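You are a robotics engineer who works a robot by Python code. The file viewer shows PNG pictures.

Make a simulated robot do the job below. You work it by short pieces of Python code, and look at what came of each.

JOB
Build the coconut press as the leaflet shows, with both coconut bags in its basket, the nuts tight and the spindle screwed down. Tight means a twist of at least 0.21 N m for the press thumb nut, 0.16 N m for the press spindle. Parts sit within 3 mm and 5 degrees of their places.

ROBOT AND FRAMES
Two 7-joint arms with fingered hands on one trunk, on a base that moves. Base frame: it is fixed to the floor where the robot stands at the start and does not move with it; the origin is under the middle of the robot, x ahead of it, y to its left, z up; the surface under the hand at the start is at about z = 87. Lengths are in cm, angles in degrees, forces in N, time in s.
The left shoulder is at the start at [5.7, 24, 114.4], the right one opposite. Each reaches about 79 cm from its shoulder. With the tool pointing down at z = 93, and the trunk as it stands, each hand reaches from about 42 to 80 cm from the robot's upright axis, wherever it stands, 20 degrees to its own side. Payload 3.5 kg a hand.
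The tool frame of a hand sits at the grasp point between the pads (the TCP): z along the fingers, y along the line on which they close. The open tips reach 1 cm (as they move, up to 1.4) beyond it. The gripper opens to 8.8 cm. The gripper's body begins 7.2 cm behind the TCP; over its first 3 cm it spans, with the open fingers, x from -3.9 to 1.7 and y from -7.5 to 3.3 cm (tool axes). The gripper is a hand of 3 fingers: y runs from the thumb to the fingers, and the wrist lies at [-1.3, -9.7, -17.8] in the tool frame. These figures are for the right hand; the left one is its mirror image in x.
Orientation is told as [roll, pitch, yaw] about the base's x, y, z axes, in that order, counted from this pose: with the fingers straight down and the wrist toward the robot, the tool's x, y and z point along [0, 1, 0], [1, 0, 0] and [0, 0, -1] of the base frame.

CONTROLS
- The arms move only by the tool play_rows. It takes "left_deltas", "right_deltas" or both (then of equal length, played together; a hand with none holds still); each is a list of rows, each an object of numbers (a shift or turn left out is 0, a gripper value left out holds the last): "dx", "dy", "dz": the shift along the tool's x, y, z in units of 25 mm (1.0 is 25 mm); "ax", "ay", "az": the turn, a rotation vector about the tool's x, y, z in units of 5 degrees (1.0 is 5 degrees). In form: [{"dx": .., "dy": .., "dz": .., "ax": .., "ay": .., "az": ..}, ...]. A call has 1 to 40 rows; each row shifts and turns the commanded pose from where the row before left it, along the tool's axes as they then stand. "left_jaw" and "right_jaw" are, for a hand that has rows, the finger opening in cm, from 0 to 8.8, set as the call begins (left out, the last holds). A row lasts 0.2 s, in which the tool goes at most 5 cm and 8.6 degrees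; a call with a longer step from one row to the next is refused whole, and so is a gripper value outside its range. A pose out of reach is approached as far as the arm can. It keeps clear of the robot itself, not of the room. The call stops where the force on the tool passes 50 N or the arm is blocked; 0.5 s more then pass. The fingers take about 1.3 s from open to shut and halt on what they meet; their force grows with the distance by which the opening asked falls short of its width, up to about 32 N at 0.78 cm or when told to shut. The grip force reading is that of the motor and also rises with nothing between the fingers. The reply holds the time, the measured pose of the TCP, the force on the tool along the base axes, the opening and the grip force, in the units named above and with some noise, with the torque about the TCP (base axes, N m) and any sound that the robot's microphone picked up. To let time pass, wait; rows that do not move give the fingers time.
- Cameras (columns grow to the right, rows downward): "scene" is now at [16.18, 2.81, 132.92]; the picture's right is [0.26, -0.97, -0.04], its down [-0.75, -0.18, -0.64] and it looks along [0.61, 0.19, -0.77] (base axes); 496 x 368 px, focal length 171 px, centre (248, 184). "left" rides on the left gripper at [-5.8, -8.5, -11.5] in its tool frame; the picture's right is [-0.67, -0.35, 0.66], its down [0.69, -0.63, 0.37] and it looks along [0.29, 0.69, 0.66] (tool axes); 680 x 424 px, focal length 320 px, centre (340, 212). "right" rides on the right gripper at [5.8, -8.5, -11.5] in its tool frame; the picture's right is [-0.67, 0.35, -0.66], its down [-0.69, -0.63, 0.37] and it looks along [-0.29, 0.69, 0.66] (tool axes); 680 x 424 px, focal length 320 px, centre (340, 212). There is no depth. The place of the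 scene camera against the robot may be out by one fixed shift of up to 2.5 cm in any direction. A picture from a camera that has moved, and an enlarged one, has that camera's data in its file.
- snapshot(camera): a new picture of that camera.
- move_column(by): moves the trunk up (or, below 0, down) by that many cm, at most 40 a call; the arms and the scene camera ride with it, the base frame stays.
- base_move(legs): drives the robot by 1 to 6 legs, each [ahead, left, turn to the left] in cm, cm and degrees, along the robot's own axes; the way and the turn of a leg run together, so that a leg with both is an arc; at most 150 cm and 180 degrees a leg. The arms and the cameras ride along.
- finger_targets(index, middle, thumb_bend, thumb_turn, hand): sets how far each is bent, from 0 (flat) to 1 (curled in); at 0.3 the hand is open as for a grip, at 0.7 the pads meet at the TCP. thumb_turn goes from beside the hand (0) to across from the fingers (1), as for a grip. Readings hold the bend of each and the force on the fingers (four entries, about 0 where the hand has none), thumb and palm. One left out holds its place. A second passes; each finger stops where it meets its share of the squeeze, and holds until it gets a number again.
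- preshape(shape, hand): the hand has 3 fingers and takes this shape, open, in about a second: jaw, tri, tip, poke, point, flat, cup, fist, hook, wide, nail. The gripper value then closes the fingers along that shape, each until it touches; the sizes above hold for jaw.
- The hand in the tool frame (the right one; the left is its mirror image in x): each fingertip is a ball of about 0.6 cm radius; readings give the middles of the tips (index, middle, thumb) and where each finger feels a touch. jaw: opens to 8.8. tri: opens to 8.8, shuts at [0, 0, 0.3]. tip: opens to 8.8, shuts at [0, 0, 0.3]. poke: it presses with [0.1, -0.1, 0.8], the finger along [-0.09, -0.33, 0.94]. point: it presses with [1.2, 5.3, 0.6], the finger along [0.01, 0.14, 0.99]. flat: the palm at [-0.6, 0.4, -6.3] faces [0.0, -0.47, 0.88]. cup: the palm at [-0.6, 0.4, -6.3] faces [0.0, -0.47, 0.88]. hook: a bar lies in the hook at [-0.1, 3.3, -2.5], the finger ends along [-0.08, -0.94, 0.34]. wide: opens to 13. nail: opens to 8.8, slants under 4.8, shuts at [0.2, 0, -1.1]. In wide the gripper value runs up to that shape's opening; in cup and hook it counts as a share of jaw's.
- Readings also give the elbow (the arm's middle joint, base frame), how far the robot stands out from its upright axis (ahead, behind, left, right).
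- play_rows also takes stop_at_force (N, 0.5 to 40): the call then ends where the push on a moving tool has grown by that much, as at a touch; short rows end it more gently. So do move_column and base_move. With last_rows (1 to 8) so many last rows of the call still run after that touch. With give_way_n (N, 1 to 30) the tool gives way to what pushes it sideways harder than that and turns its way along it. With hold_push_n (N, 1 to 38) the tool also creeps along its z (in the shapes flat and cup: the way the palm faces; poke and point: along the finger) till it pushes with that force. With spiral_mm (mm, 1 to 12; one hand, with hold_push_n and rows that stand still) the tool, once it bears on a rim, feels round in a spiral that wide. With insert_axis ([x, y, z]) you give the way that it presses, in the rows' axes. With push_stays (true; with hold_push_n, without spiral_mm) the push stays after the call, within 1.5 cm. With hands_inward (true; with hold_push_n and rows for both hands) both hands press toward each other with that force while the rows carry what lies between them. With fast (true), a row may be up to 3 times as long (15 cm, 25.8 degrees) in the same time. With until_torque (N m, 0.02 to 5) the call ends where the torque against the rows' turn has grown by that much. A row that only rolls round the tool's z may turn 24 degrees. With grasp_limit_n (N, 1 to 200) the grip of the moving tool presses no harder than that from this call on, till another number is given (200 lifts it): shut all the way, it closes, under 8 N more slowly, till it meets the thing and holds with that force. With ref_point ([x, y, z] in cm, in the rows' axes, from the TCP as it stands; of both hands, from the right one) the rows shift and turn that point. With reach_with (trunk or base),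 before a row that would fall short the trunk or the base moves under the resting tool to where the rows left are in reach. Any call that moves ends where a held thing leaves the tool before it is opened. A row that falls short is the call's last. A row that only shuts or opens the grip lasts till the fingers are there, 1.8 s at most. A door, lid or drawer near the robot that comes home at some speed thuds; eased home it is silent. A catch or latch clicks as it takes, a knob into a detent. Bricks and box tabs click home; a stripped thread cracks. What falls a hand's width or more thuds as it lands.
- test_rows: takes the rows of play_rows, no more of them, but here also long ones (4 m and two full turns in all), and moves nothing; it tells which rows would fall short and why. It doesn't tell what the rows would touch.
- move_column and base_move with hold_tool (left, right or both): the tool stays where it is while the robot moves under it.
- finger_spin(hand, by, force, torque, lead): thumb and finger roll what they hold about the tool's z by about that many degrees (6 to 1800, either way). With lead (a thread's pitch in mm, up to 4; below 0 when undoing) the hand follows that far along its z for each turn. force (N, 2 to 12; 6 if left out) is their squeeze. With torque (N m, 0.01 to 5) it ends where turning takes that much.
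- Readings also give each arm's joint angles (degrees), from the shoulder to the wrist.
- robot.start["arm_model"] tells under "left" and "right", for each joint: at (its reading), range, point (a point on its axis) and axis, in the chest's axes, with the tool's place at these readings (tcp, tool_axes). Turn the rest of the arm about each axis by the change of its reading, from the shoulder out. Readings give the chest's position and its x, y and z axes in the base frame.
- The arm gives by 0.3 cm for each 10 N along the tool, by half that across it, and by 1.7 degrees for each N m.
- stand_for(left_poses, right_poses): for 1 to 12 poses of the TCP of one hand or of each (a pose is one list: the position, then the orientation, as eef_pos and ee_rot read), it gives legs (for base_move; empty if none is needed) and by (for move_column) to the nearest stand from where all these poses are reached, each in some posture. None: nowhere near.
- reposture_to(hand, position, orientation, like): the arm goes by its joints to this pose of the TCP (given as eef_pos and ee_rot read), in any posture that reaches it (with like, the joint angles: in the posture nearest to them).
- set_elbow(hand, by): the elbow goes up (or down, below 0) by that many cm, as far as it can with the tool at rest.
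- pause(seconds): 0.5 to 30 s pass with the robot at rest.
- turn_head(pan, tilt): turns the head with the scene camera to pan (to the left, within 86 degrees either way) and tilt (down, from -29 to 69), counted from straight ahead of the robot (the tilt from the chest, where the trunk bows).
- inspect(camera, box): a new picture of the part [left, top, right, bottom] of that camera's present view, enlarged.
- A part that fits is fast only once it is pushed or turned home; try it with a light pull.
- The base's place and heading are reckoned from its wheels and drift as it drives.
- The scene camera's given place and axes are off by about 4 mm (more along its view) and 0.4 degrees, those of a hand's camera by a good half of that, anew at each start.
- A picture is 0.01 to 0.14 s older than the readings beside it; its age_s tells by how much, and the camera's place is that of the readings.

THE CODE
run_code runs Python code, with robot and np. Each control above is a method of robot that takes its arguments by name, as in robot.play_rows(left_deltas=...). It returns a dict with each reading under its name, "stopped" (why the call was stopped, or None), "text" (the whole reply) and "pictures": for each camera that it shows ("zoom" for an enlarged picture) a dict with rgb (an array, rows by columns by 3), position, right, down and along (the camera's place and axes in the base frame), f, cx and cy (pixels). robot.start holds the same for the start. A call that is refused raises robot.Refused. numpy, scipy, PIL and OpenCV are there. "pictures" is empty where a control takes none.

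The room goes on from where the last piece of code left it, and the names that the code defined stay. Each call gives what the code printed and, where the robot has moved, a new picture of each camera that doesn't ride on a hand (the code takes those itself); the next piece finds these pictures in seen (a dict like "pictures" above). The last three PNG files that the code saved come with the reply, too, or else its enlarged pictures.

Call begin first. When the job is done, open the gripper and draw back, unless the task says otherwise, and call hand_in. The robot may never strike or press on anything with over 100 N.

Request:
begin()

```text
The code runs in /workdir/runs/start0.
time: 0.0
left_eef_pos: [41.66, 37.26, 115.81]
left_ee_rot: [0.0, -0.1, 0.0]
left_ft_force: [0.2, -0.4, -0.5]
left_ft_torque: [0.02, -0.03, -0.01]
left_finger_gap: 8.75
left_finger_force: 0.1
left_shape: jaw
left_bend: [0.3, 0.3, 0.3, 0.97]
left_finger forces: [0.1, 0.1, 0.1, 0.1, 0.1, 0.0]
left_fingertips: [[-0.46, 4.86, 0.15], [0.93, 4.97, 0.26], [-0.01, -4.99, 0.1]]
left_joint angles: [16.0, 101.5, 25.1, 117.6, 124.3, -99.0, 66.8]
left_elbow: [9.9, 53.05, 121.91]
right_eef_pos: [52.75, -8.5, 113.43]
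right_ee_rot: [-0.1, 0.1, 0.0]
right_ft_force: [0.1, -0.3, -0.2]
right_ft_torque: [-0.02, 0.04, -0.01]
right_finger_gap: 8.75
right_finger_force: 0.0
right_shape: jaw
right_bend: [0.3, 0.3, 0.3, 0.97]
right_finger forces: [0.1, 0.0, 0.0, 0.0, 0.0, 0.1]
right_fingertips: [[0.56, 4.95, 0.21], [-0.9, 4.99, 0.32], [0.06, -4.98, 0.07]]
right_joint angles: [114.8, 56.9, -77.9, 104.1, -130.6, 97.7, -135.4]
right_elbow: [31.66, -36.05, 129.2]
trunk travel left (down, up): [-22.5, 23.0]
robot x, y, heading: [0.39, -0.09, -0.2]
stands out: [59.3, 23.0, 60.2, 42.2]
chest position: [1.46, 0.11, 114.77]
chest axes: [[0.9898, -0.0001, -0.1425], [0.0, 1.0, -0.001], [0.1425, 0.001, 0.9898]]
head pan, tilt: [15.1, 42.4]
at 0 s; pictures: scene
```

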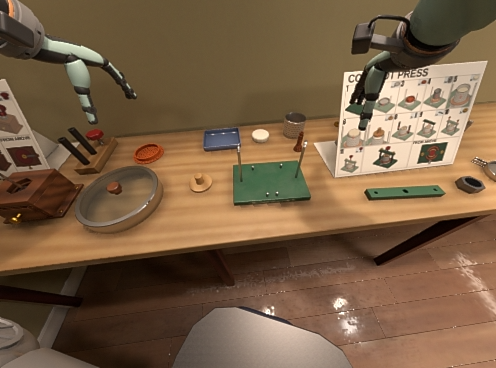

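```python
print(robot.start.keys())
from PIL import Image
def save(p,name,scale=1):
    im=Image.fromarray(p['rgb'])
    if scale!=1: im=im.resize((int(im.width*scale),int(im.height*scale)),Image.LANCZOS)
    im.save(name)
r=robot.inspect(camera='scene',box=[320,55,496,185])
save(r['pictures']['zoom'],'a.png')
print(r['text'])
r=robot.snapshot(camera='right');save(r['pictures']['right'],'b.png')
r=robot.snapshot(camera='left');save(r['pictures']['left'],'c.png')
print(robot.start['arm_model'])
```

```text
dict_keys(['stopped', 'text', 'time', 'left_eef_pos', 'left_ee_rot', 'left_ft_force', 'left_ft_torque', 'left_finger_gap', 'left_finger_force', 'left_shape', 'left_bend', 'left_finger forces', 'left_fingertips', 'left_joint angles', 'left_elbow', 'right_eef_pos', 'right_ee_rot', 'right_ft_force', 'right_ft_torque', 'right_finger_gap', 'right_finger_force', 'right_shape', 'right_bend', 'right_finger forces', 'right_fingertips', 'right_joint angles', 'right_elbow', 'trunk travel left (down, up)', 'robot x, y, heading', 'stands out', 'chest position', 'chest axes', 'head pan, tilt', 'pictures', 'arm_model'])
2.82 times; it has an f, cx and cy of its own
{'left': {'at': [15.99, 101.49, 25.12, 117.61, 124.33, -99.01, 66.84], 'range': [[-66.0, 170.0], [-23.0, 147.0], [-147.0, 147.0], [2.0, 144.0], [-164.0, 164.0], [-164.0, 164.0], [-172.0, 172.0]], 'point': [[3.67, 17.18, 0.1], [4.22, 23.9, 0.19], [4.46, 32.74, 2.03], [7.19, 52.92, 8.18], [14.25, 49.82, 13.88], [26.97, 38.36, 23.08], [30.89, 38.37, 19.22]], 'axis': [[0.001, -0.955, -0.2965], [0.9606, -0.0815, 0.2657], [-0.0266, -0.9786, -0.204], [0.6582, 0.1364, -0.7404], [-0.6543, 0.59, -0.4731], [-0.915, -0.3406, -0.2165], [-0.7121, -0.0018, 0.7021]], 'slides': [False, False, False, False, False, False, False], 'tcp': [39.16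, 37.13, 6.9], 'tool_axes': [[-0.0005, 1.0, 0.002], [0.9893, 0.0002, 0.1462], [0.1462, 0.0021, -0.9893]]}, 'right': {'at': [114.82, 56.86, -77.85, 104.08, -130.59, 97.68, -135.42], 'range': [[-66.0, 170.0], [-23.0, 147.0], [-147.0, 147.0], [2.0, 144.0], [-164.0, 164.0], [-164.0, 164.0], [-172.0, 172.0]], 'point': [[3.67, -17.42, 0.07], [5.47, -23.33, 2.77], [11.77, -27.98, 7.27], [27.85, -36.37, 18.4], [32.83, -28.5, 20.72], [38.53, -9.99, 22.37], [42.44, -9.98, 18.5]], 'axis': [[-0.0007, -0.9556, 0.2945], [0.4221, -0.2673, -0.8662], [0.6973, -0.5149, 0.4987], [-0.5346, 0.0899, 0.8403], [0.2935, 0.9522, 0.0849], [-0.0732, 0.6176, -0.7831], [0.7101, 0.0013, -0.7041]], 'slides': [False, False, False, False, False, False, False], 'tcp': [50.67, -8.69, 6.16], 'tool_axes': [[-0.0007, 1.0, 0.0012], [0.9897, 0.0005, 0.1434], [0.1434, 0.0013, -0.9897]]}}
at 0 s; pictures: a.png, b.png, c.png
```

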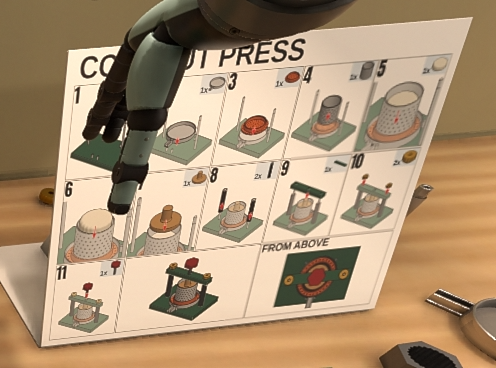

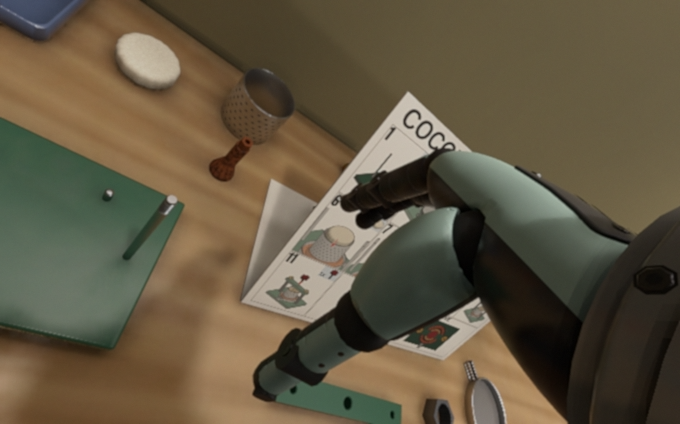

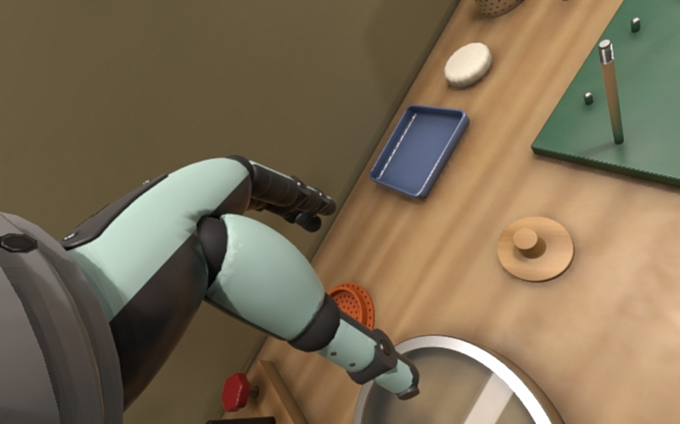

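```python
r=robot.turn_head(pan=-30,tilt=40);print(r['text']); 
p=robot.snapshot(camera='scene')['pictures']['scene'];save(p,'a.png',2)
r=robot.turn_head(pan=50,tilt=40);
p=robot.snapshot(camera='scene')['pictures']['scene'];save(p,'b.png',2)
r=robot.turn_head(pan=0,tilt=42);
p=robot.snapshot(camera='scene')['pictures']['scene'];save(p,'c.png',2)
print({k:v for k,v in p.items() if k!='rgb'})
```

```text
time: 1.5
left_eef_pos: [41.65, 37.31, 115.83]
left_ee_rot: [-0.1, 0.0, 0.0]
left_ft_force: [0.6, -1.1, 0.0]
left_ft_torque: [0.01, -0.03, 0.01]
left_finger_gap: 8.75
left_finger_force: 0.0
left_shape: jaw
left_bend: [0.3, 0.3, 0.3, 0.97]
left_finger forces: [0.0, 0.1, 0.1, 0.1, 0.0, 0.1]
left_fingertips: [[-0.46, 4.86, 0.15], [0.93, 4.97, 0.26], [-0.01, -4.99, 0.1]]
left_joint angles: [16.0, 101.4, 25.2, 117.5, 124.5, -99.2, 66.8]
left_elbow: [9.85, 52.94, 122.07]
right_eef_pos: [52.76, -8.51, 113.45]
right_ee_rot: [-0.2, 0.2, 0.0]
right_ft_force: [0.6, -0.2, -0.4]
right_ft_torque: [0.01, -0.04, 0.01]
right_finger_gap: 8.75
right_finger_force: 0.0
right_shape: jaw
right_bend: [0.3, 0.3, 0.3, 0.97]
right_finger forces: [0.0, 0.0, 0.1, 0.1, 0.1, 0.1]
right_fingertips: [[0.56, 4.95, 0.21], [-0.9, 4.99, 0.32], [0.06, -4.98, 0.07]]
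right_joint angles: [114.9, 56.8, -77.9, 104.0, -130.5, 97.7, -135.6]
right_elbow: [31.66, -36.05, 129.2]
trunk travel left (down, up): [-22.5, 23.0]
robot x, y, heading: [0.39, -0.09, -0.2]
stands out: [59.3, 23.0, 60.2, 42.2]
chest position: [1.46, 0.11, 114.77]
chest axes: [[0.9898, -0.0001, -0.1425], [0.0, 1.0, -0.001], [0.1425, 0.001, 0.9898]]
head pan, tilt: [-30.1, 40.1]
{'position': array([ 16.59,   0.16, 132.95]), 'right': array([ 1.7e-03, -1.0e+00,  8.0e-04]), 'down': array([-0.7677, -0.0019, -0.6408]), 'along': array([ 6.408e-01,  5.000e-04, -7.677e-01]), 'f': 171.0, 'cx': 248.0, 'cy': 184.0, 'age_s': 0.041}
at 5 s; pictures: scene, a.png, b.png, c.png
```

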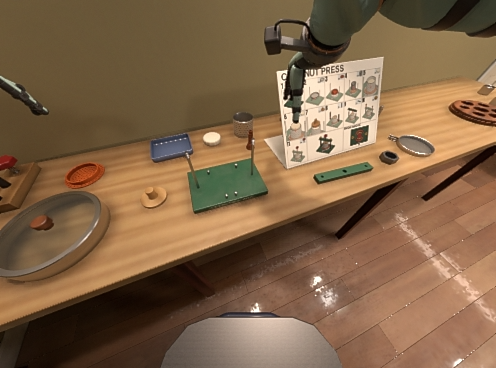

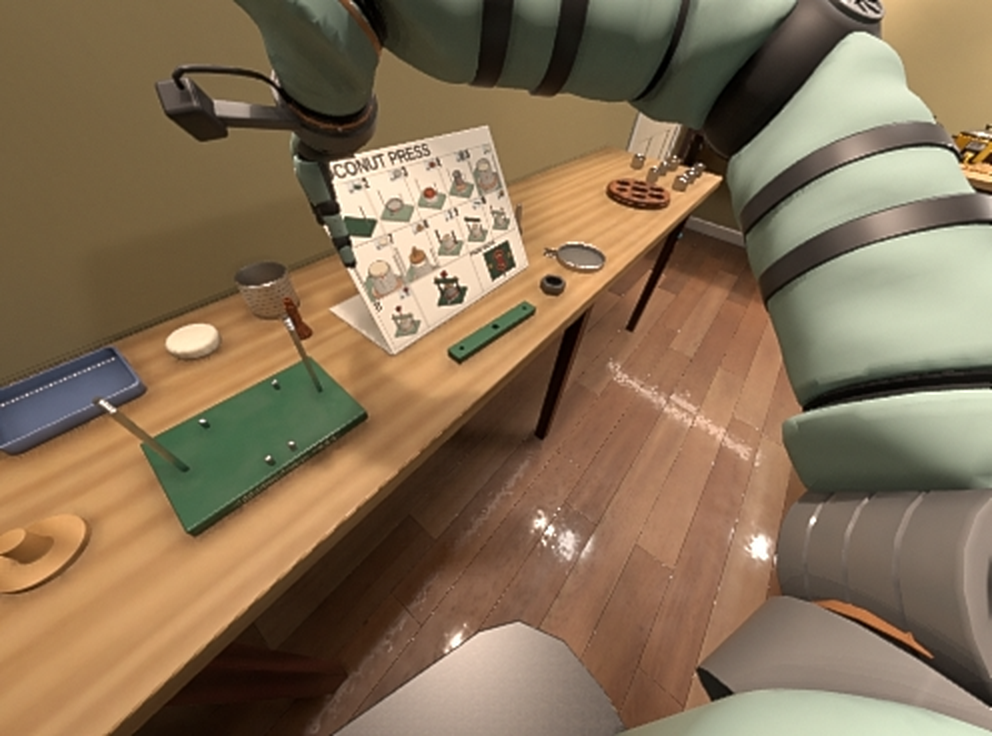

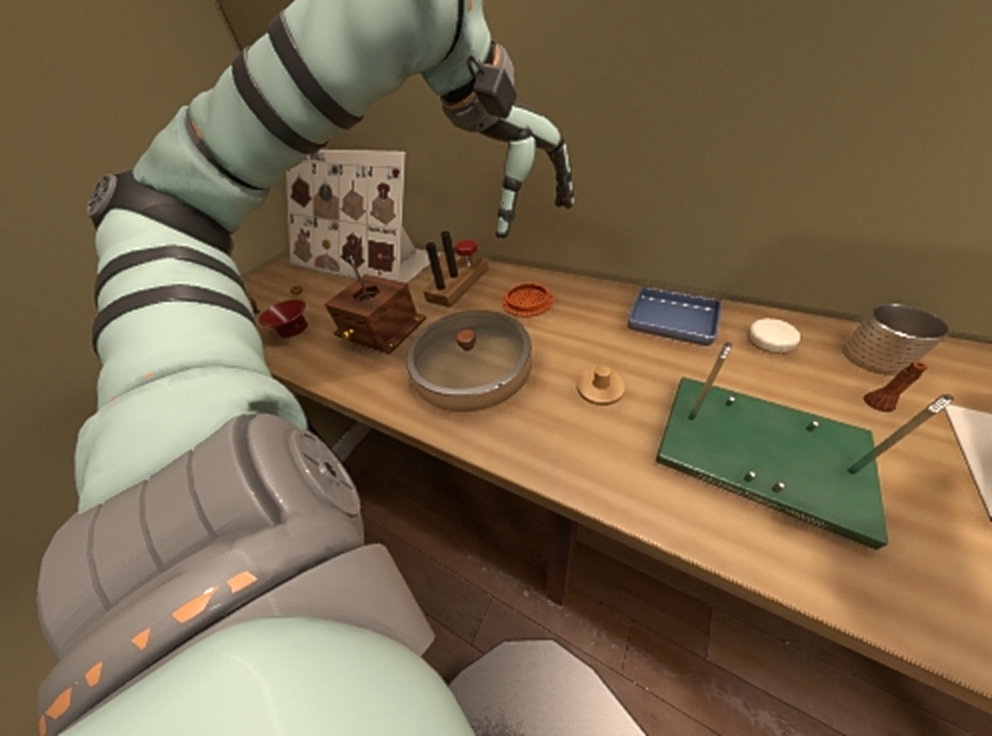

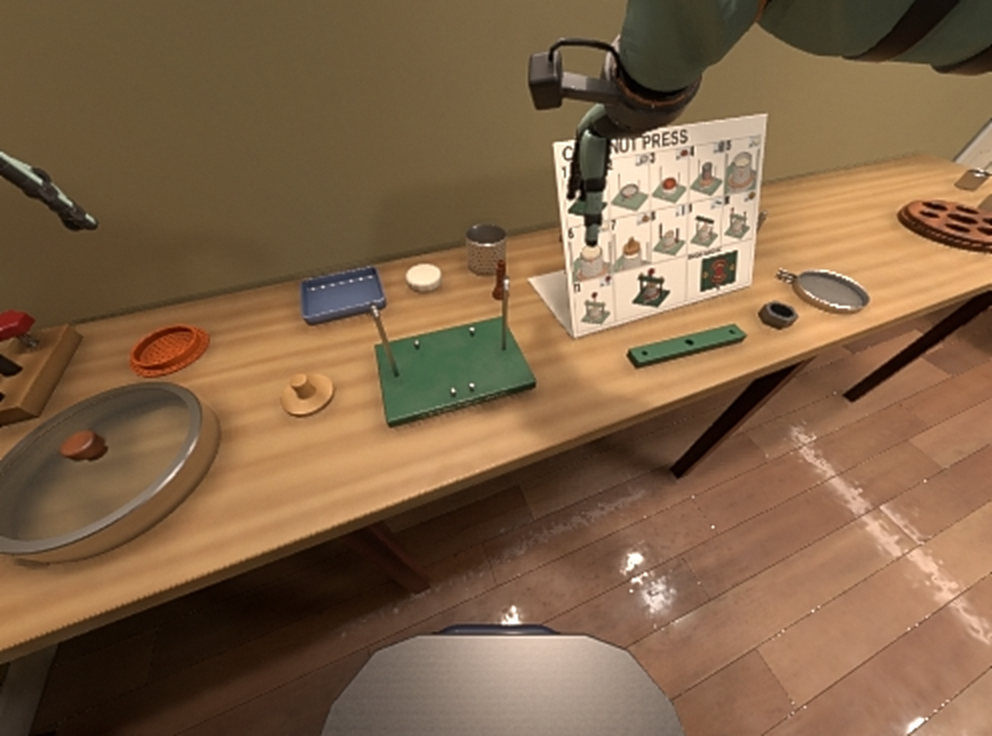

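```python
src = r'''
import numpy as np, cv2
from PIL import Image, ImageDraw
from scipy.spatial.transform import Rotation as Rot
R0=np.array([[0,1,0],[1,0,0],[0,0,-1.]]).T
S={}
def upd(r):
    for k,v in r.items():
        if k not in('pictures',): S[k]=v
    return r
def rpy2R(rpy): return Rot.from_euler('xyz',rpy,degrees=True).as_matrix()@R0
def R2rpy(R): return Rot.from_matrix(R@R0.T).as_euler('xyz',degrees=True)
def pose(h): return np.array(S[h+'_eef_pos'],float), rpy2R(S[h+'_ee_rot'])
def save(p,name,scale=1):
    im=Image.fromarray(p['rgb'])
    if scale!=1: im=im.resize((int(im.width*scale),int(im.height*scale)),Image.LANCZOS)
    im.save(name)
def snap(cam,name=None,scale=1):
    p=robot.snapshot(camera=cam)['pictures'][cam]
    if name: save(p,name,scale)
    return p
def zoom(cam,box,name=None,scale=1):
    p=robot.inspect(camera=cam,box=[int(round(b)) for b in box])['pictures']['zoom']
    if name: save(p,name,scale)
    return p
def ray(p,u,v):
    d=np.array(p['along'])+np.array(p['right'])*(u-p['cx'])/p['f']+np.array(p['down'])*(v-p['cy'])/p['f']
    return np.array(p['position'],float), d/np.linalg.norm(d)
def onz(p,u,v,z):
    o,d=ray(p,u,v); return o+d*(z-o[2])/d[2]
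def proj(p,X):
    d=np.array(X,float)-np.array(p['position']); a=d@np.array(p['along'])
    return np.stack([p['cx']+p['f']*(d@np.array(p['right']))/a, p['cy']+p['f']*(d@np.array(p['down']))/a],-1)
def tri(*obs):
    A=np.zeros((3,3));b=np.zeros(3);rs=[]
    for p,u,v in obs:
        o,d=ray(p,u,v);M=np.eye(3)-np.outer(d,d);A+=M;b+=M@o;rs.append((o,M))
    X=np.linalg.solve(A,b)
    return X,[round(float(np.linalg.norm(M@(X-o))),2) for o,M in rs]
def zoomat(cam,X,half,name=None,scale=1,p=None):
    if p is None: p=snap(cam)
    u,v=proj(p,X); H,W=p['rgb'].shape[:2]
    hw=half; hh=half*H/W
    l=min(max(u-hw,0),W-2*hw); t=min(max(v-hh,0),H-2*hh)
    return zoom(cam,[l,t,l+2*hw,t+2*hh],name,scale)
def mkrows(p0,R0_,p1,R1,step=2.5,astep=7.0,n=None):
    dp=np.array(p1,float)-p0
    rv=Rot.from_matrix(R0_.T@R1).as_rotvec()
    ang=np.degrees(np.linalg.norm(rv))
    if n is None: n=int(max(1,np.ceil(np.linalg.norm(dp)/step),np.ceil(ang/astep)))
    rows=[];R=R0_.copy();dR=Rot.from_rotvec(rv/n).as_matrix()
    a=np.degrees(rv/n)/5
    for i in range(n):
        d=R.T@(dp/n)/2.5
        rows.append(dict(dx=float(d[0]),dy=float(d[1]),dz=float(d[2]),ax=float(a[0]),ay=float(a[1]),az=float(a[2])))
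        R=R@dR
    return rows
def brief(h,r=None):
    s=f"t={S['time']} {h} pos={S[h+'_eef_pos']} rot={S[h+'_ee_rot']} F={S[h+'_ft_force']} T={S[h+'_ft_torque']} gap={S[h+'_finger_gap']} gf={S[h+'_finger_force']}"
    if r is not None:
        if r.get('stopped'): s+=' STOPPED:'+str(r['stopped'])
        std=('time','left_','right_','trunk travel','robot x','stands out','chest','head pan')
        ex=[l for l in r['text'].split('\n') if not l.startswith(std)]
        if ex: s+=' || '+' | '.join(ex)
    print(s)
def play(h,rows,jaw=None,quiet=False,**kw):
    a={h+'_deltas':rows}
    if jaw is not None: a[h+'_jaw']=float(jaw)
    r=upd(robot.play_rows(**a,**kw))
    if not quiet: brief(h,r)
    return r
def toR(o):
    o=np.array(o,float)
    return o if o.shape==(3,3) else rpy2R(o)
def goto(h,pos=None,rot=None,jaw=None,step=2.5,astep=7,n=None,quiet=False,**kw):
    p0,Ra=pose(h)
    p1=p0 if pos is None else np.array(pos,float)
    Rb=Ra if rot is None else toR(rot)
    rows=mkrows(p0,Ra,p1,Rb,step,astep,n)
    for i in range(0,len(rows),40):
        r=play(h,rows[i:i+40],jaw,quiet=quiet,**kw)
        if r['stopped']: break
    return r
def rel(h,d,**kw):
    return goto(h,pose(h)[0]+np.array(d,float),None,**kw)
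def test(h,pos,rot,p0=None,Ra=None):
    if p0 is None: p0,Ra=pose(h)
    rows=mkrows(p0,Ra,np.array(pos,float),toR(rot),4,8)
    if len(rows)>40: rows=mkrows(p0,Ra,np.array(pos,float),toR(rot),n=40)
    r=robot.test_rows(**{h+'_deltas':rows}); print(r['text']); return r
'''
open('/workdir/lib.py','w').write(src)
exec(src)
upd(robot.pause(seconds=0.5))
r=goto('right',[45,-2,121],[0,0,0])
print(r.keys())
p=snap('scene','a.png',2)
```

```text
t=7.9 right pos=[44.95, -1.93, 121.11] rot=[-0.2, 0.2, 0.0] F=[-0.6, -0.7, -0.1] T=[0.0, 0.01, 0.0] gap=8.76 gf=0.1 || right joints allow a turn about the tool's z of: [110.0, -40.0]
dict_keys(['stopped', 'text', 'time', 'left_eef_pos', 'left_ee_rot', 'left_ft_force', 'left_ft_torque', 'left_finger_gap', 'left_finger_force', 'left_shape', 'left_bend', 'left_finger forces', 'left_fingertips', 'left_joint angles', 'left_elbow', 'right_eef_pos', 'right_ee_rot', 'right_ft_force', 'right_ft_torque', 'right_finger_gap', 'right_finger_force', 'right_shape', 'right_bend', 'right_finger forces', 'right_fingertips', 'right_joint angles', 'right_elbow', "right joints allow a turn about the tool's z of", 'trunk travel left (down, up)', 'robot x, y, heading', 'stands out', 'chest position', 'chest axes', 'head pan, tilt', 'pictures'])
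at 8 s; pictures: scene, a.png
```

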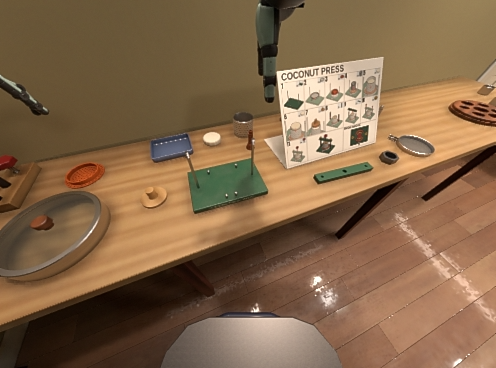

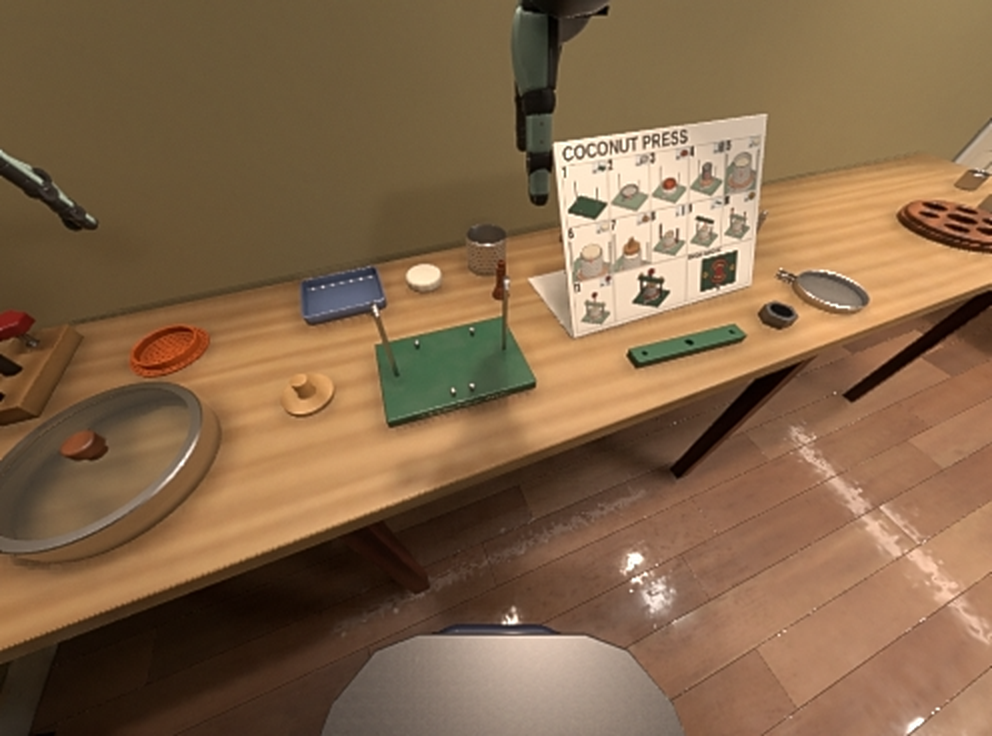

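```python
zoom('scene',[276,70,340,118],'a.png',2)
zoom('scene',[325,66,389,114],'b.png',2)
zoom('scene',[280,108,344,156],'c.png',2)
```

```text
at 8 s; pictures: a.png, b.png, c.png
```

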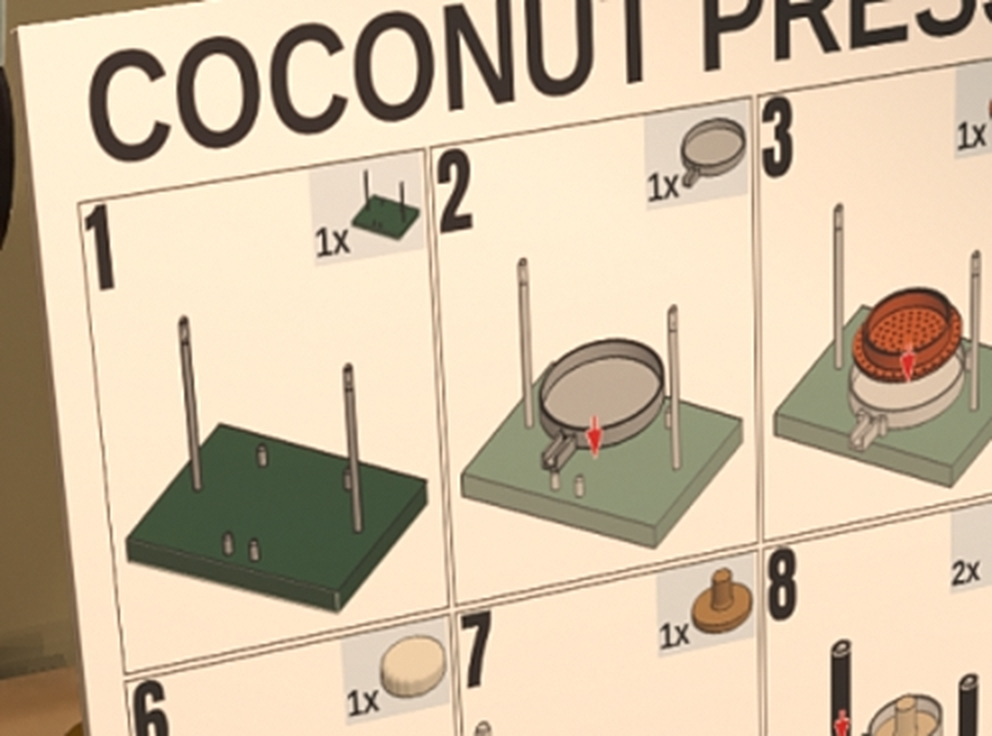

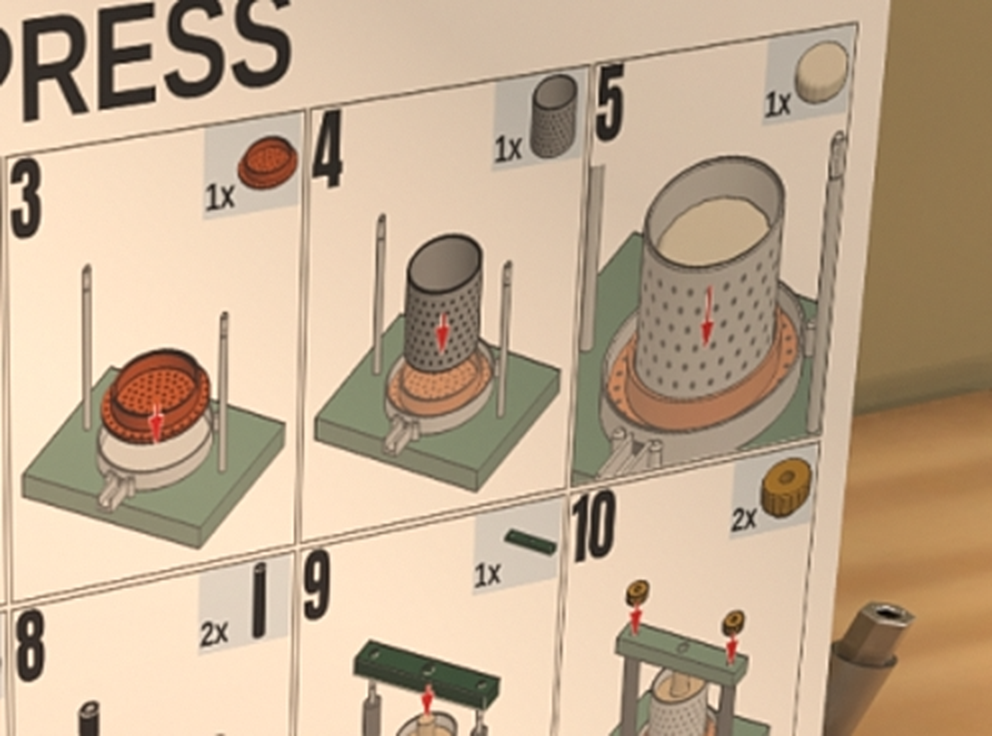

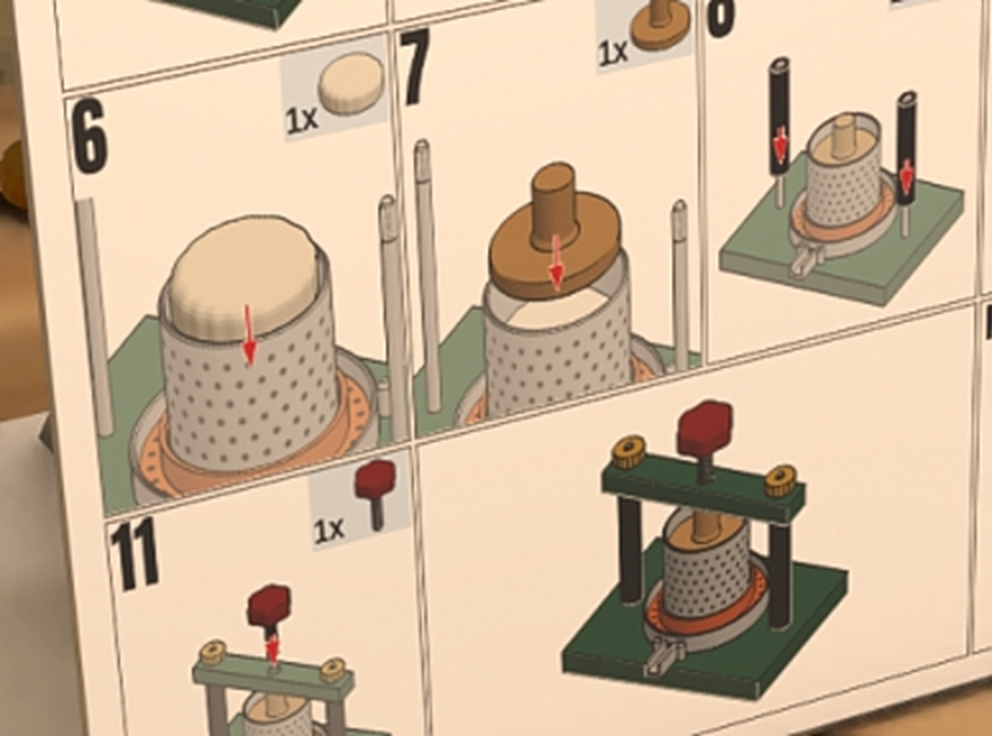

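```python
zoom('scene',[325,102,389,150],'a.png',2)
zoom('scene',[366,122,446,182],'b.png',2)
zoom('scene',[190,102,280,169],'c.png',2)
```

```text
at 8 s; pictures: a.png, b.png, c.png
```

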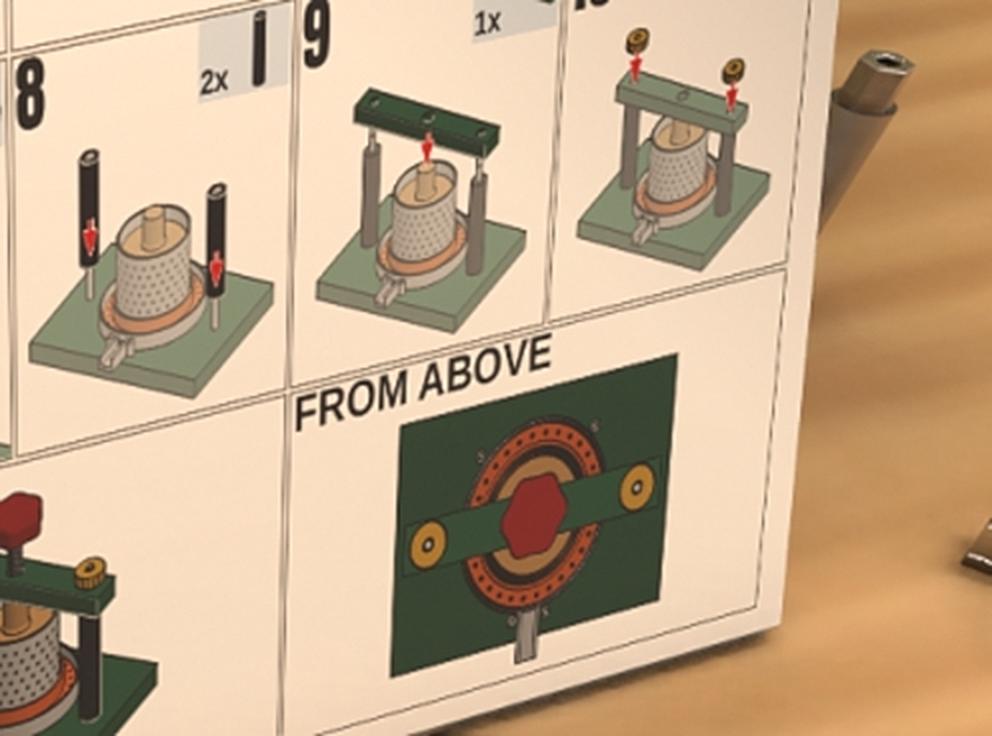

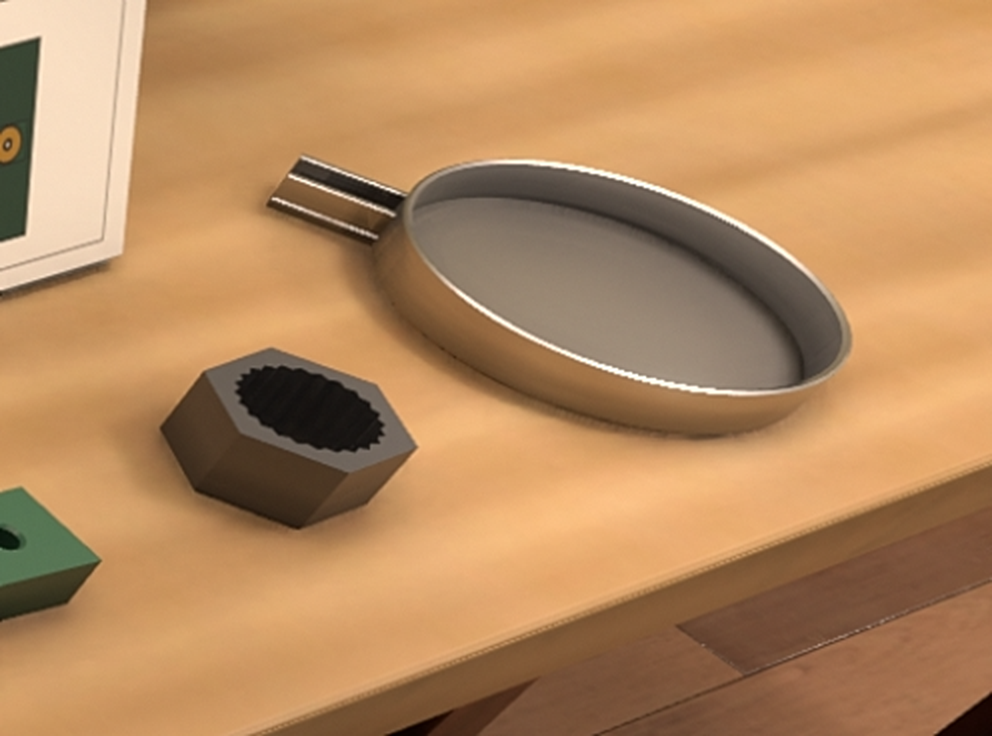

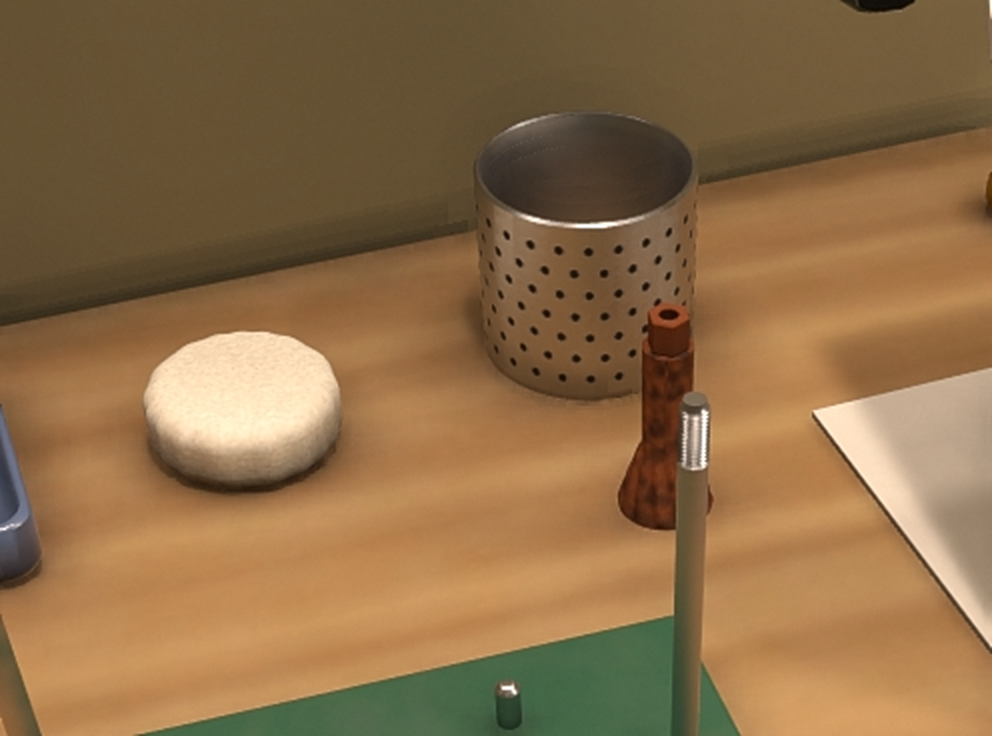

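```python
upd(robot.turn_head(pan=50,tilt=35))
p=snap('scene','a.png',2)
zoom('scene',[120,90,240,200],'b.png',2)
zoom('scene',[195,125,295,200],'c.png',2)
```

```text
at 9 s; pictures: scene, a.png, b.png, c.png
```

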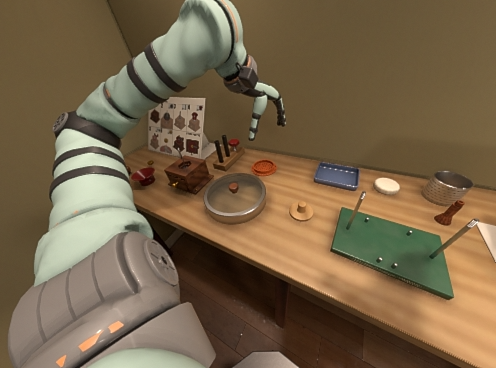

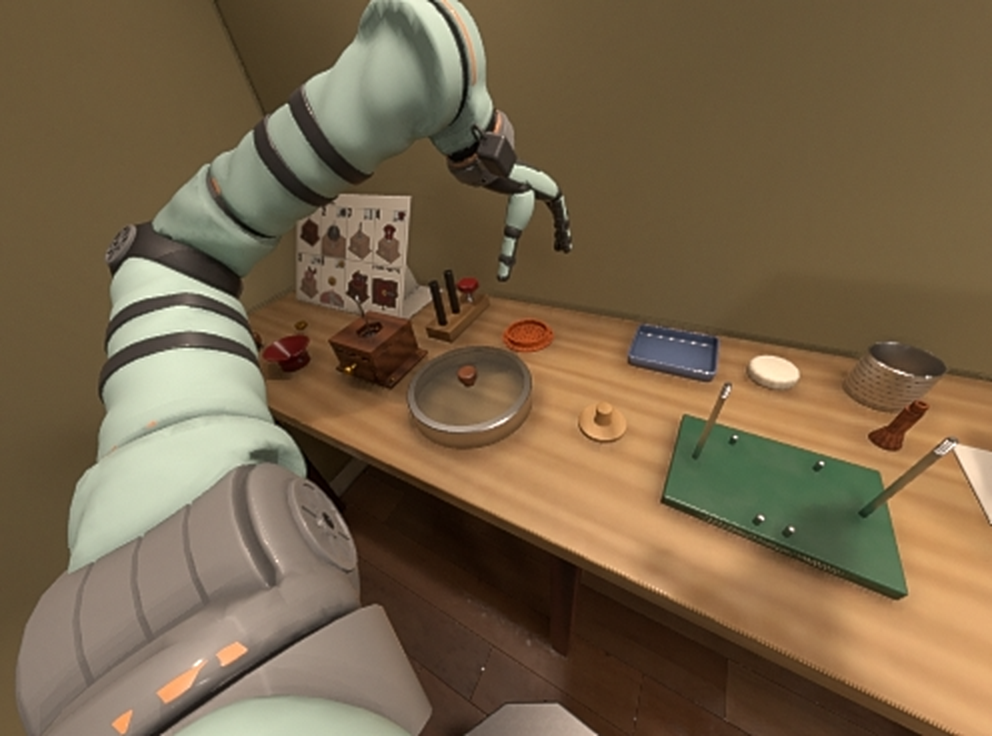

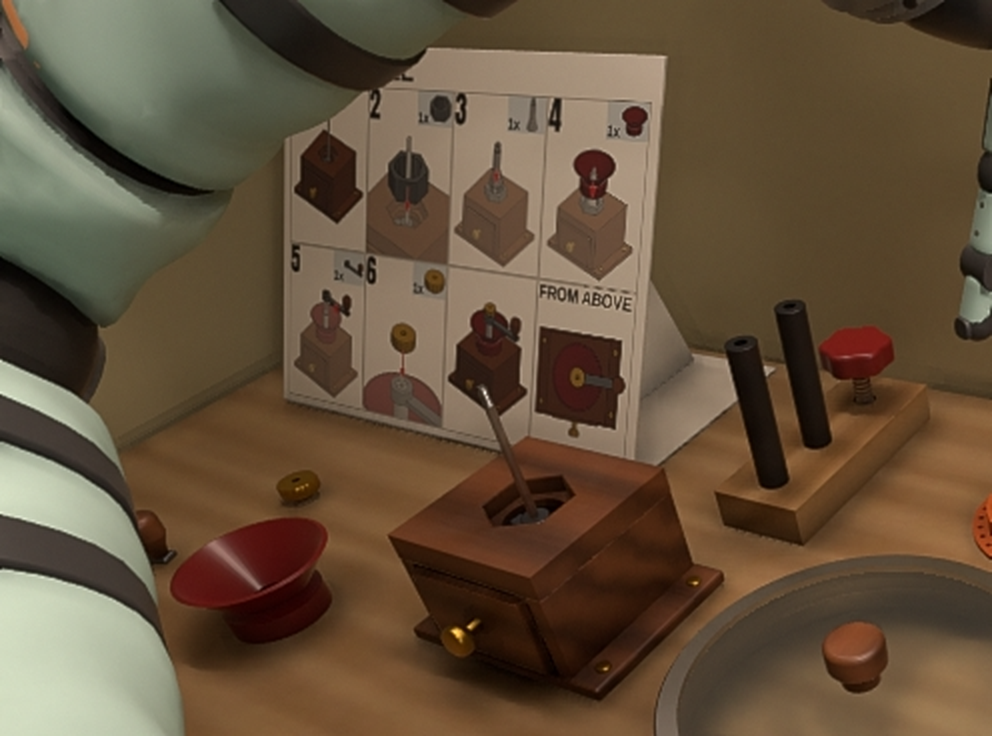

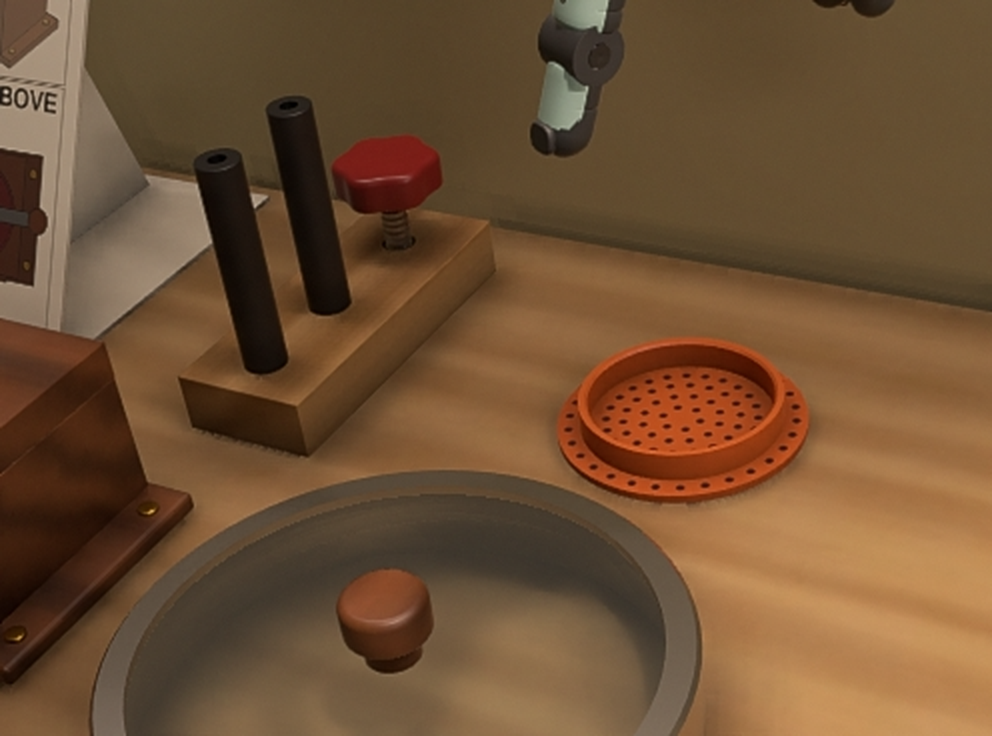

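```python
pL=snap('scene')
for n,(u,v) in dict(holderFR=(447,340),holderFL=(426,335),holderBR=(489,306),strainer=(528,340),lid=(470,405),follower=(602,425),bag=(774,378),basket=(880,390),edge1=(420,468),edge2=(992,738),back1=(550,305),back2=(850,355),nutmill=(301,326)).items():
    print(n,onz(pL,u/2,v/2,87).round(1))
upd(robot.turn_head(pan=0,tilt=42))
p=snap('scene')
for n,(u,v) in dict(leafFL=(575,336),leafFR=(752,285),leafBL=(528,278),beamL=(632,366),beamR=(746,338),tray=(830,297),ring=(778,322),edge1=(0,655),edge2=(992,288),baseFL=(388,425),baseFR=(536,386),basket=(487,262),bag=(424,283),cone=(500,296),nutbehind=(560,238)).items():
    print(n,onz(p,u/2,v/2,87).round(1))
```

```text
holderFR [44.6 72.2 87. ]
holderFL [42.2 78.3 87. ]
holderBR [61.8 76.7 87. ]
strainer [57.7 57.2 87. ]
lid [35.4 50.3 87. ]
follower [48.7 29.6 87. ]
bag [79.4 14.4 87. ]
basket [87.3  1.4 87. ]
edge1 [20.8 44.9 87. ]
edge2 [ 43.5 -14.4  87. ]
back1 [72.7 64.1 87. ]
back2 [95.   7.2 87. ]
nutmill [ 19.8 110.8  87. ]
leafFL [ 62.8 -14.9  87. ]
leafFR [ 78.6 -56.1  87. ]
leafBL [81.1 -7.1 87. ]
beamL [ 55.3 -23.8  87. ]
beamR [ 62.3 -47.1  87. ]
tray [ 74.5 -70.7  87. ]
ring [ 66.7 -55.5  87. ]
edge1 [16.4 51.1 87. ]
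edge2 [  77.7 -108.    87. ]
baseFL [43.4 16.7 87. ]
baseFR [50.9 -6.6 87. ]
basket [87.4  2.2 87. ]
bag [79.2 16.  87. ]
cone [74.7 -0.7 87. ]
nutbehind [ 98.2 -16.3  87. ]
at 11 s; pictures: scene
```

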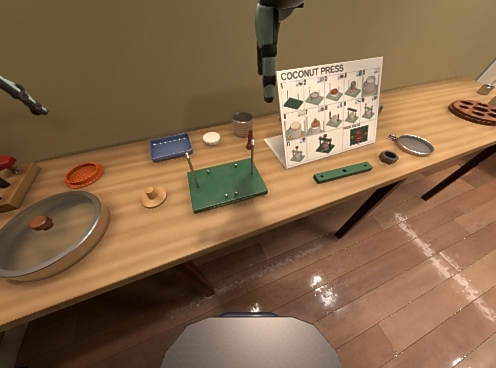

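```python
p=snap('scene')
o,d=ray(p,555/2,142/2)
for u in (53,56,58,60): 
    n=np.array([.934,.358,0]); t=(u-o@n)/(d@n); print(u,(o+t*d).round(1))
test('right',[66,4,122],[0,0,15])
r=goto('right',[66,4,122],[0,0,15])
pr1=snap('right','a.png',1.5)
```

```text
53 [ 59.1  -6.2 120.1]
56 [ 62.5  -6.8 119.1]
58 [ 64.8  -7.1 118.4]
60 [ 67.1  -7.4 117.8]
right hand would fall short: row 6 (row 6: joint 7 at its end (1 is at the shoulder); short by 2.3 cm and 2.0 degrees; the last pose is in reach with the trunk moved by 5.0 cm; with reach_with the robot looks for a place from which the rows are in reach)
right fingertips at the last pose, as now bent (base frame): [[70.6, 5.6, 121.8], [71.0, 4.3, 121.7], [61.1, 2.5, 121.9]]
t=14.1 right pos=[63.76, 3.22, 121.9] rot=[0.1, -0.1, 13.3] F=[0.3, 0.3, -0.2] T=[0.04, -0.01, -0.03] gap=8.76 gf=0.1 || right hand out of reach, approached as far as the arm can: row 9 (row 9: joint 7 at its end (1 is at the shoulder); short by 2.3 cm and 2.0 degrees) | right joints allow a turn about the tool's z of: [20.0, 0.0]
at 14 s; pictures: scene, a.png
```

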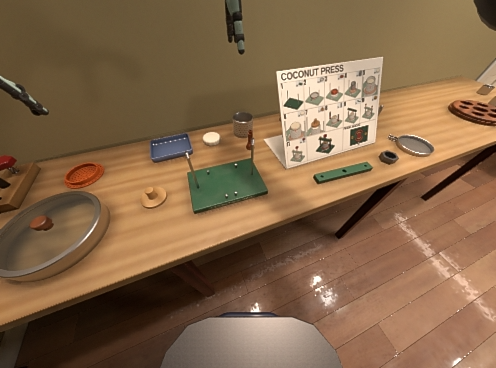

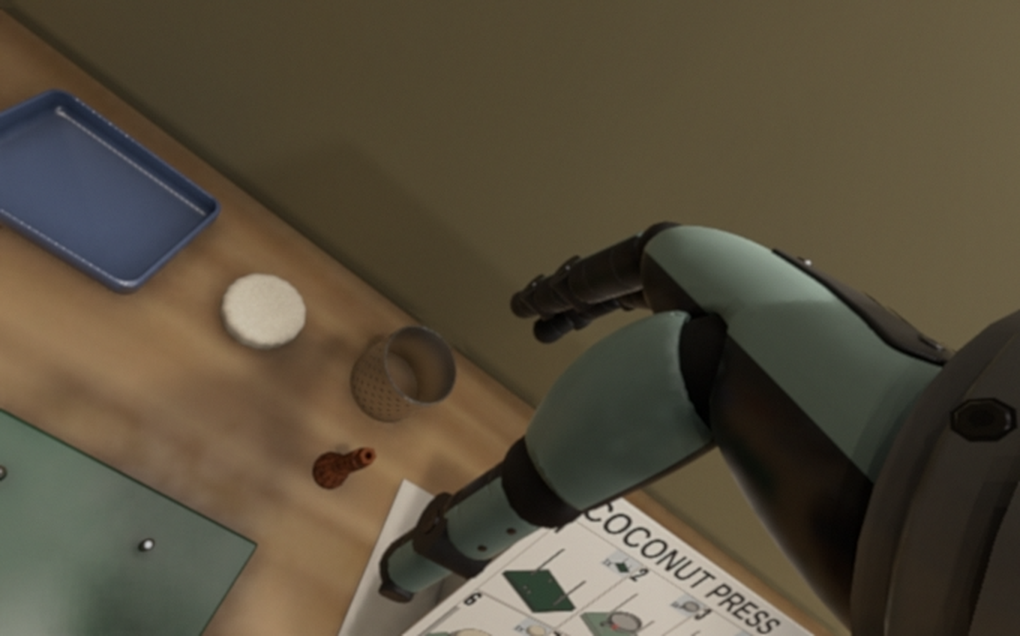

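```python
r=goto('right',[48,-8,122],[0,0,0])
src2=r'''
AM=robot.start['arm_model']
def chest():
    return np.array(S['chest position'],float), np.array(S['chest axes'],float).T
def fk_chest(h,q):
    m=AM[h]; R=np.eye(3); t=np.zeros(3); pts=[];axs=[]
    for i in range(7):
        a=np.array(m['axis'][i]);a=a/np.linalg.norm(a);p=np.array(m['point'][i])
        pts.append(R@p+t);axs.append(R@a)
        Ri=Rot.from_rotvec(a*np.radians(q[i]-m['at'][i])).as_matrix()
        t=R@(p-Ri@p)+t; R=R@Ri
    return R@np.array(m['tcp'])+t, R@np.array(m['tool_axes']).T, np.array(pts), np.array(axs)
def fk(h,q,ch=None):
    c,C=chest() if ch is None else ch
    p,R,pts,axs=fk_chest(h,q)
    return c+C@p, C@R, c+pts@C.T, axs@C.T
def ik(h,pos,rot,q0,ch=None,iters=80):
    R1=toR(rot);q=np.array(q0,float);rg=np.array(AM[h]['range'])
    for it in range(iters):
        p,R,pts,axs=fk(h,q,ch)
        e=np.r_[np.array(pos)-p,20*Rot.from_matrix(R1@R.T).as_rotvec()]
        if np.linalg.norm(e)<0.02: break
        J=np.vstack([np.cross(axs,p-pts).T,20*axs.T])
        dq=np.degrees(J.T@np.linalg.solve(J@J.T+1.0*np.eye(6),e))
        dq*=min(1,20/np.abs(dq).max())
        q=np.clip(q+dq,rg[:,0],rg[:,1])
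    return q,np.linalg.norm(e)
def ikall(h,pos,rot,n=40,ch=None,seed=0):
    rg=np.array(AM[h]['range']);rs=np.random.RandomState(seed);out=[]
    for i in range(n):
        q,e=ik(h,pos,rot,rs.uniform(rg[:,0],rg[:,1]),ch)
        if e<0.1:
            out.append((round(float(np.minimum(q-rg[:,0],rg[:,1]-q).min()),0),q.round(0).tolist(),fk(h,q,ch)[2][3].round(0).tolist()))
    return sorted(out,reverse=True)
'''
open('/workdir/lib.py','a').write(src2); exec(src2)
for h in('left','right'):
    p,R,pts,ax=fk(h,S[h+'_joint angles']);print(p.round(2),R2rpy(R).round(1),S[h+'_eef_pos'],S[h+'_joint angles']);print(pts.round(1))
for o in ikall('right',[55,-15,95],[0,0,0]): print(o)
```

```text
t=16.8 right pos=[47.9, -7.8, 122.02] rot=[0.0, 0.1, 0.2] F=[-0.5, 0.6, 0.3] T=[-0.04, -0.01, -0.01] gap=8.76 gf=0.1 || right joints allow a turn about the tool's z of: [110.0, -30.0]
[ 41.32  37.33 116.07] [ 0.  -0.2  0. ] [41.64, 37.3, 115.78] [16.6, 101.3, 24.5, 117.6, 124.3, -99.2, 66.9]
[[  5.2  17.4 114.5]
 [  5.8  24.1 114.5]
 [  6.3  32.9 116.2]
 [  9.9  53.1 121.8]
 [ 17.7  50.  126.5]
 [ 31.6  38.6 133.8]
 [ 34.9  38.6 129.5]]
[ 47.67  -7.93 122.38] [ 0.2 -0.   0.2] [47.9, -7.8, 122.02] [148.2, 59.0, -105.2, 103.9, -100.7, 83.3, -132.9]
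[[  5.2 -17.2 114.5]
 [  6.7 -22.9 117.8]
 [ 11.2 -27.  124.5]
 [ 23.5 -34.1 140.4]
 [ 29.4 -26.6 141.8]
 [ 38.   -9.3 140.2]
 [ 41.3  -9.3 135.8]]
(36.0, [59.0, 45.0, -39.0, 108.0, 75.0, -111.0, 92.0], [30.0, -39.0, 104.0])
(36.0, [59.0, 45.0, -40.0, 108.0, 75.0, -111.0, 93.0], [30.0, -39.0, 104.0])
(36.0, [56.0, 40.0, -33.0, 108.0, 73.0, -116.0, 90.0], [30.0, -38.0, 101.0])
(35.0, [73.0, 56.0, -60.0, 109.0, 77.0, -95.0, 97.0], [31.0, -41.0, 111.0])
(35.0, [48.0, 25.0, -18.0, 108.0, 66.0, -129.0, 82.0], [29.0, -32.0, 96.0])
(29.0, [46.0, 11.0, -7.0, 107.0, 56.0, -135.0, 71.0], [27.0, -26.0, 93.0])
(21.0, [46.0, 11.0, -7.0, 107.0, 136.0, 135.0, 151.0], [27.0, -26.0, 93.0])
(18.0, [46.0, -5.0, 6.0, 107.0, 120.0, 133.0, 134.0], [26.0, -18.0, 92.0])
(6.0, [48.0, -17.0, 17.0, 108.0, 23.0, -127.0, 35.0], [25.0, -13.0, 93.0])
(0.0, [69.0, 54.0, -55.0, 109.0, -164.0, 98.0, -144.0], [31.0, -41.0, 110.0])
(0.0, [69.0, 53.0, -54.0, 109.0, -164.0, 99.0, -144.0], [31.0, -41.0, 109.0])
(0.0, [69.0, 53.0, -54.0, 109.0, -164.0, 99.0, -144.0], [31.0, -41.0, 109.0])
(0.0, [69.0, 53.0, -54.0, 109.0, -164.0, 99.0, -144.0], [31.0, -41.0, 109.0])
(0.0, [69.0, 53.0, -54.0, 109.0, -164.0, 99.0, -144.0], [31.0, -41.0, 109.0])
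(0.0, [69.0, 53.0, -54.0, 109.0, -164.0, 99.0, -144.0], [31.0, -41.0, 109.0])
(0.0, [51.0, -23.0, 23.0, 108.0, 15.0, -123.0, 27.0], [24.0, -10.0, 94.0])
(0.0, [51.0, -23.0, 23.0, 108.0, 15.0, -123.0, 27.0], [24.0, -10.0, 94.0])
(0.0, [51.0, -23.0, 23.0, 108.0, 15.0, -123.0, 27.0], [24.0, -10.0, 94.0])
(0.0, [51.0, -23.0, 23.0, 108.0, 15.0, -123.0, 27.0], [24.0, -10.0, 94.0])
at 17 s; pictures: scene
```

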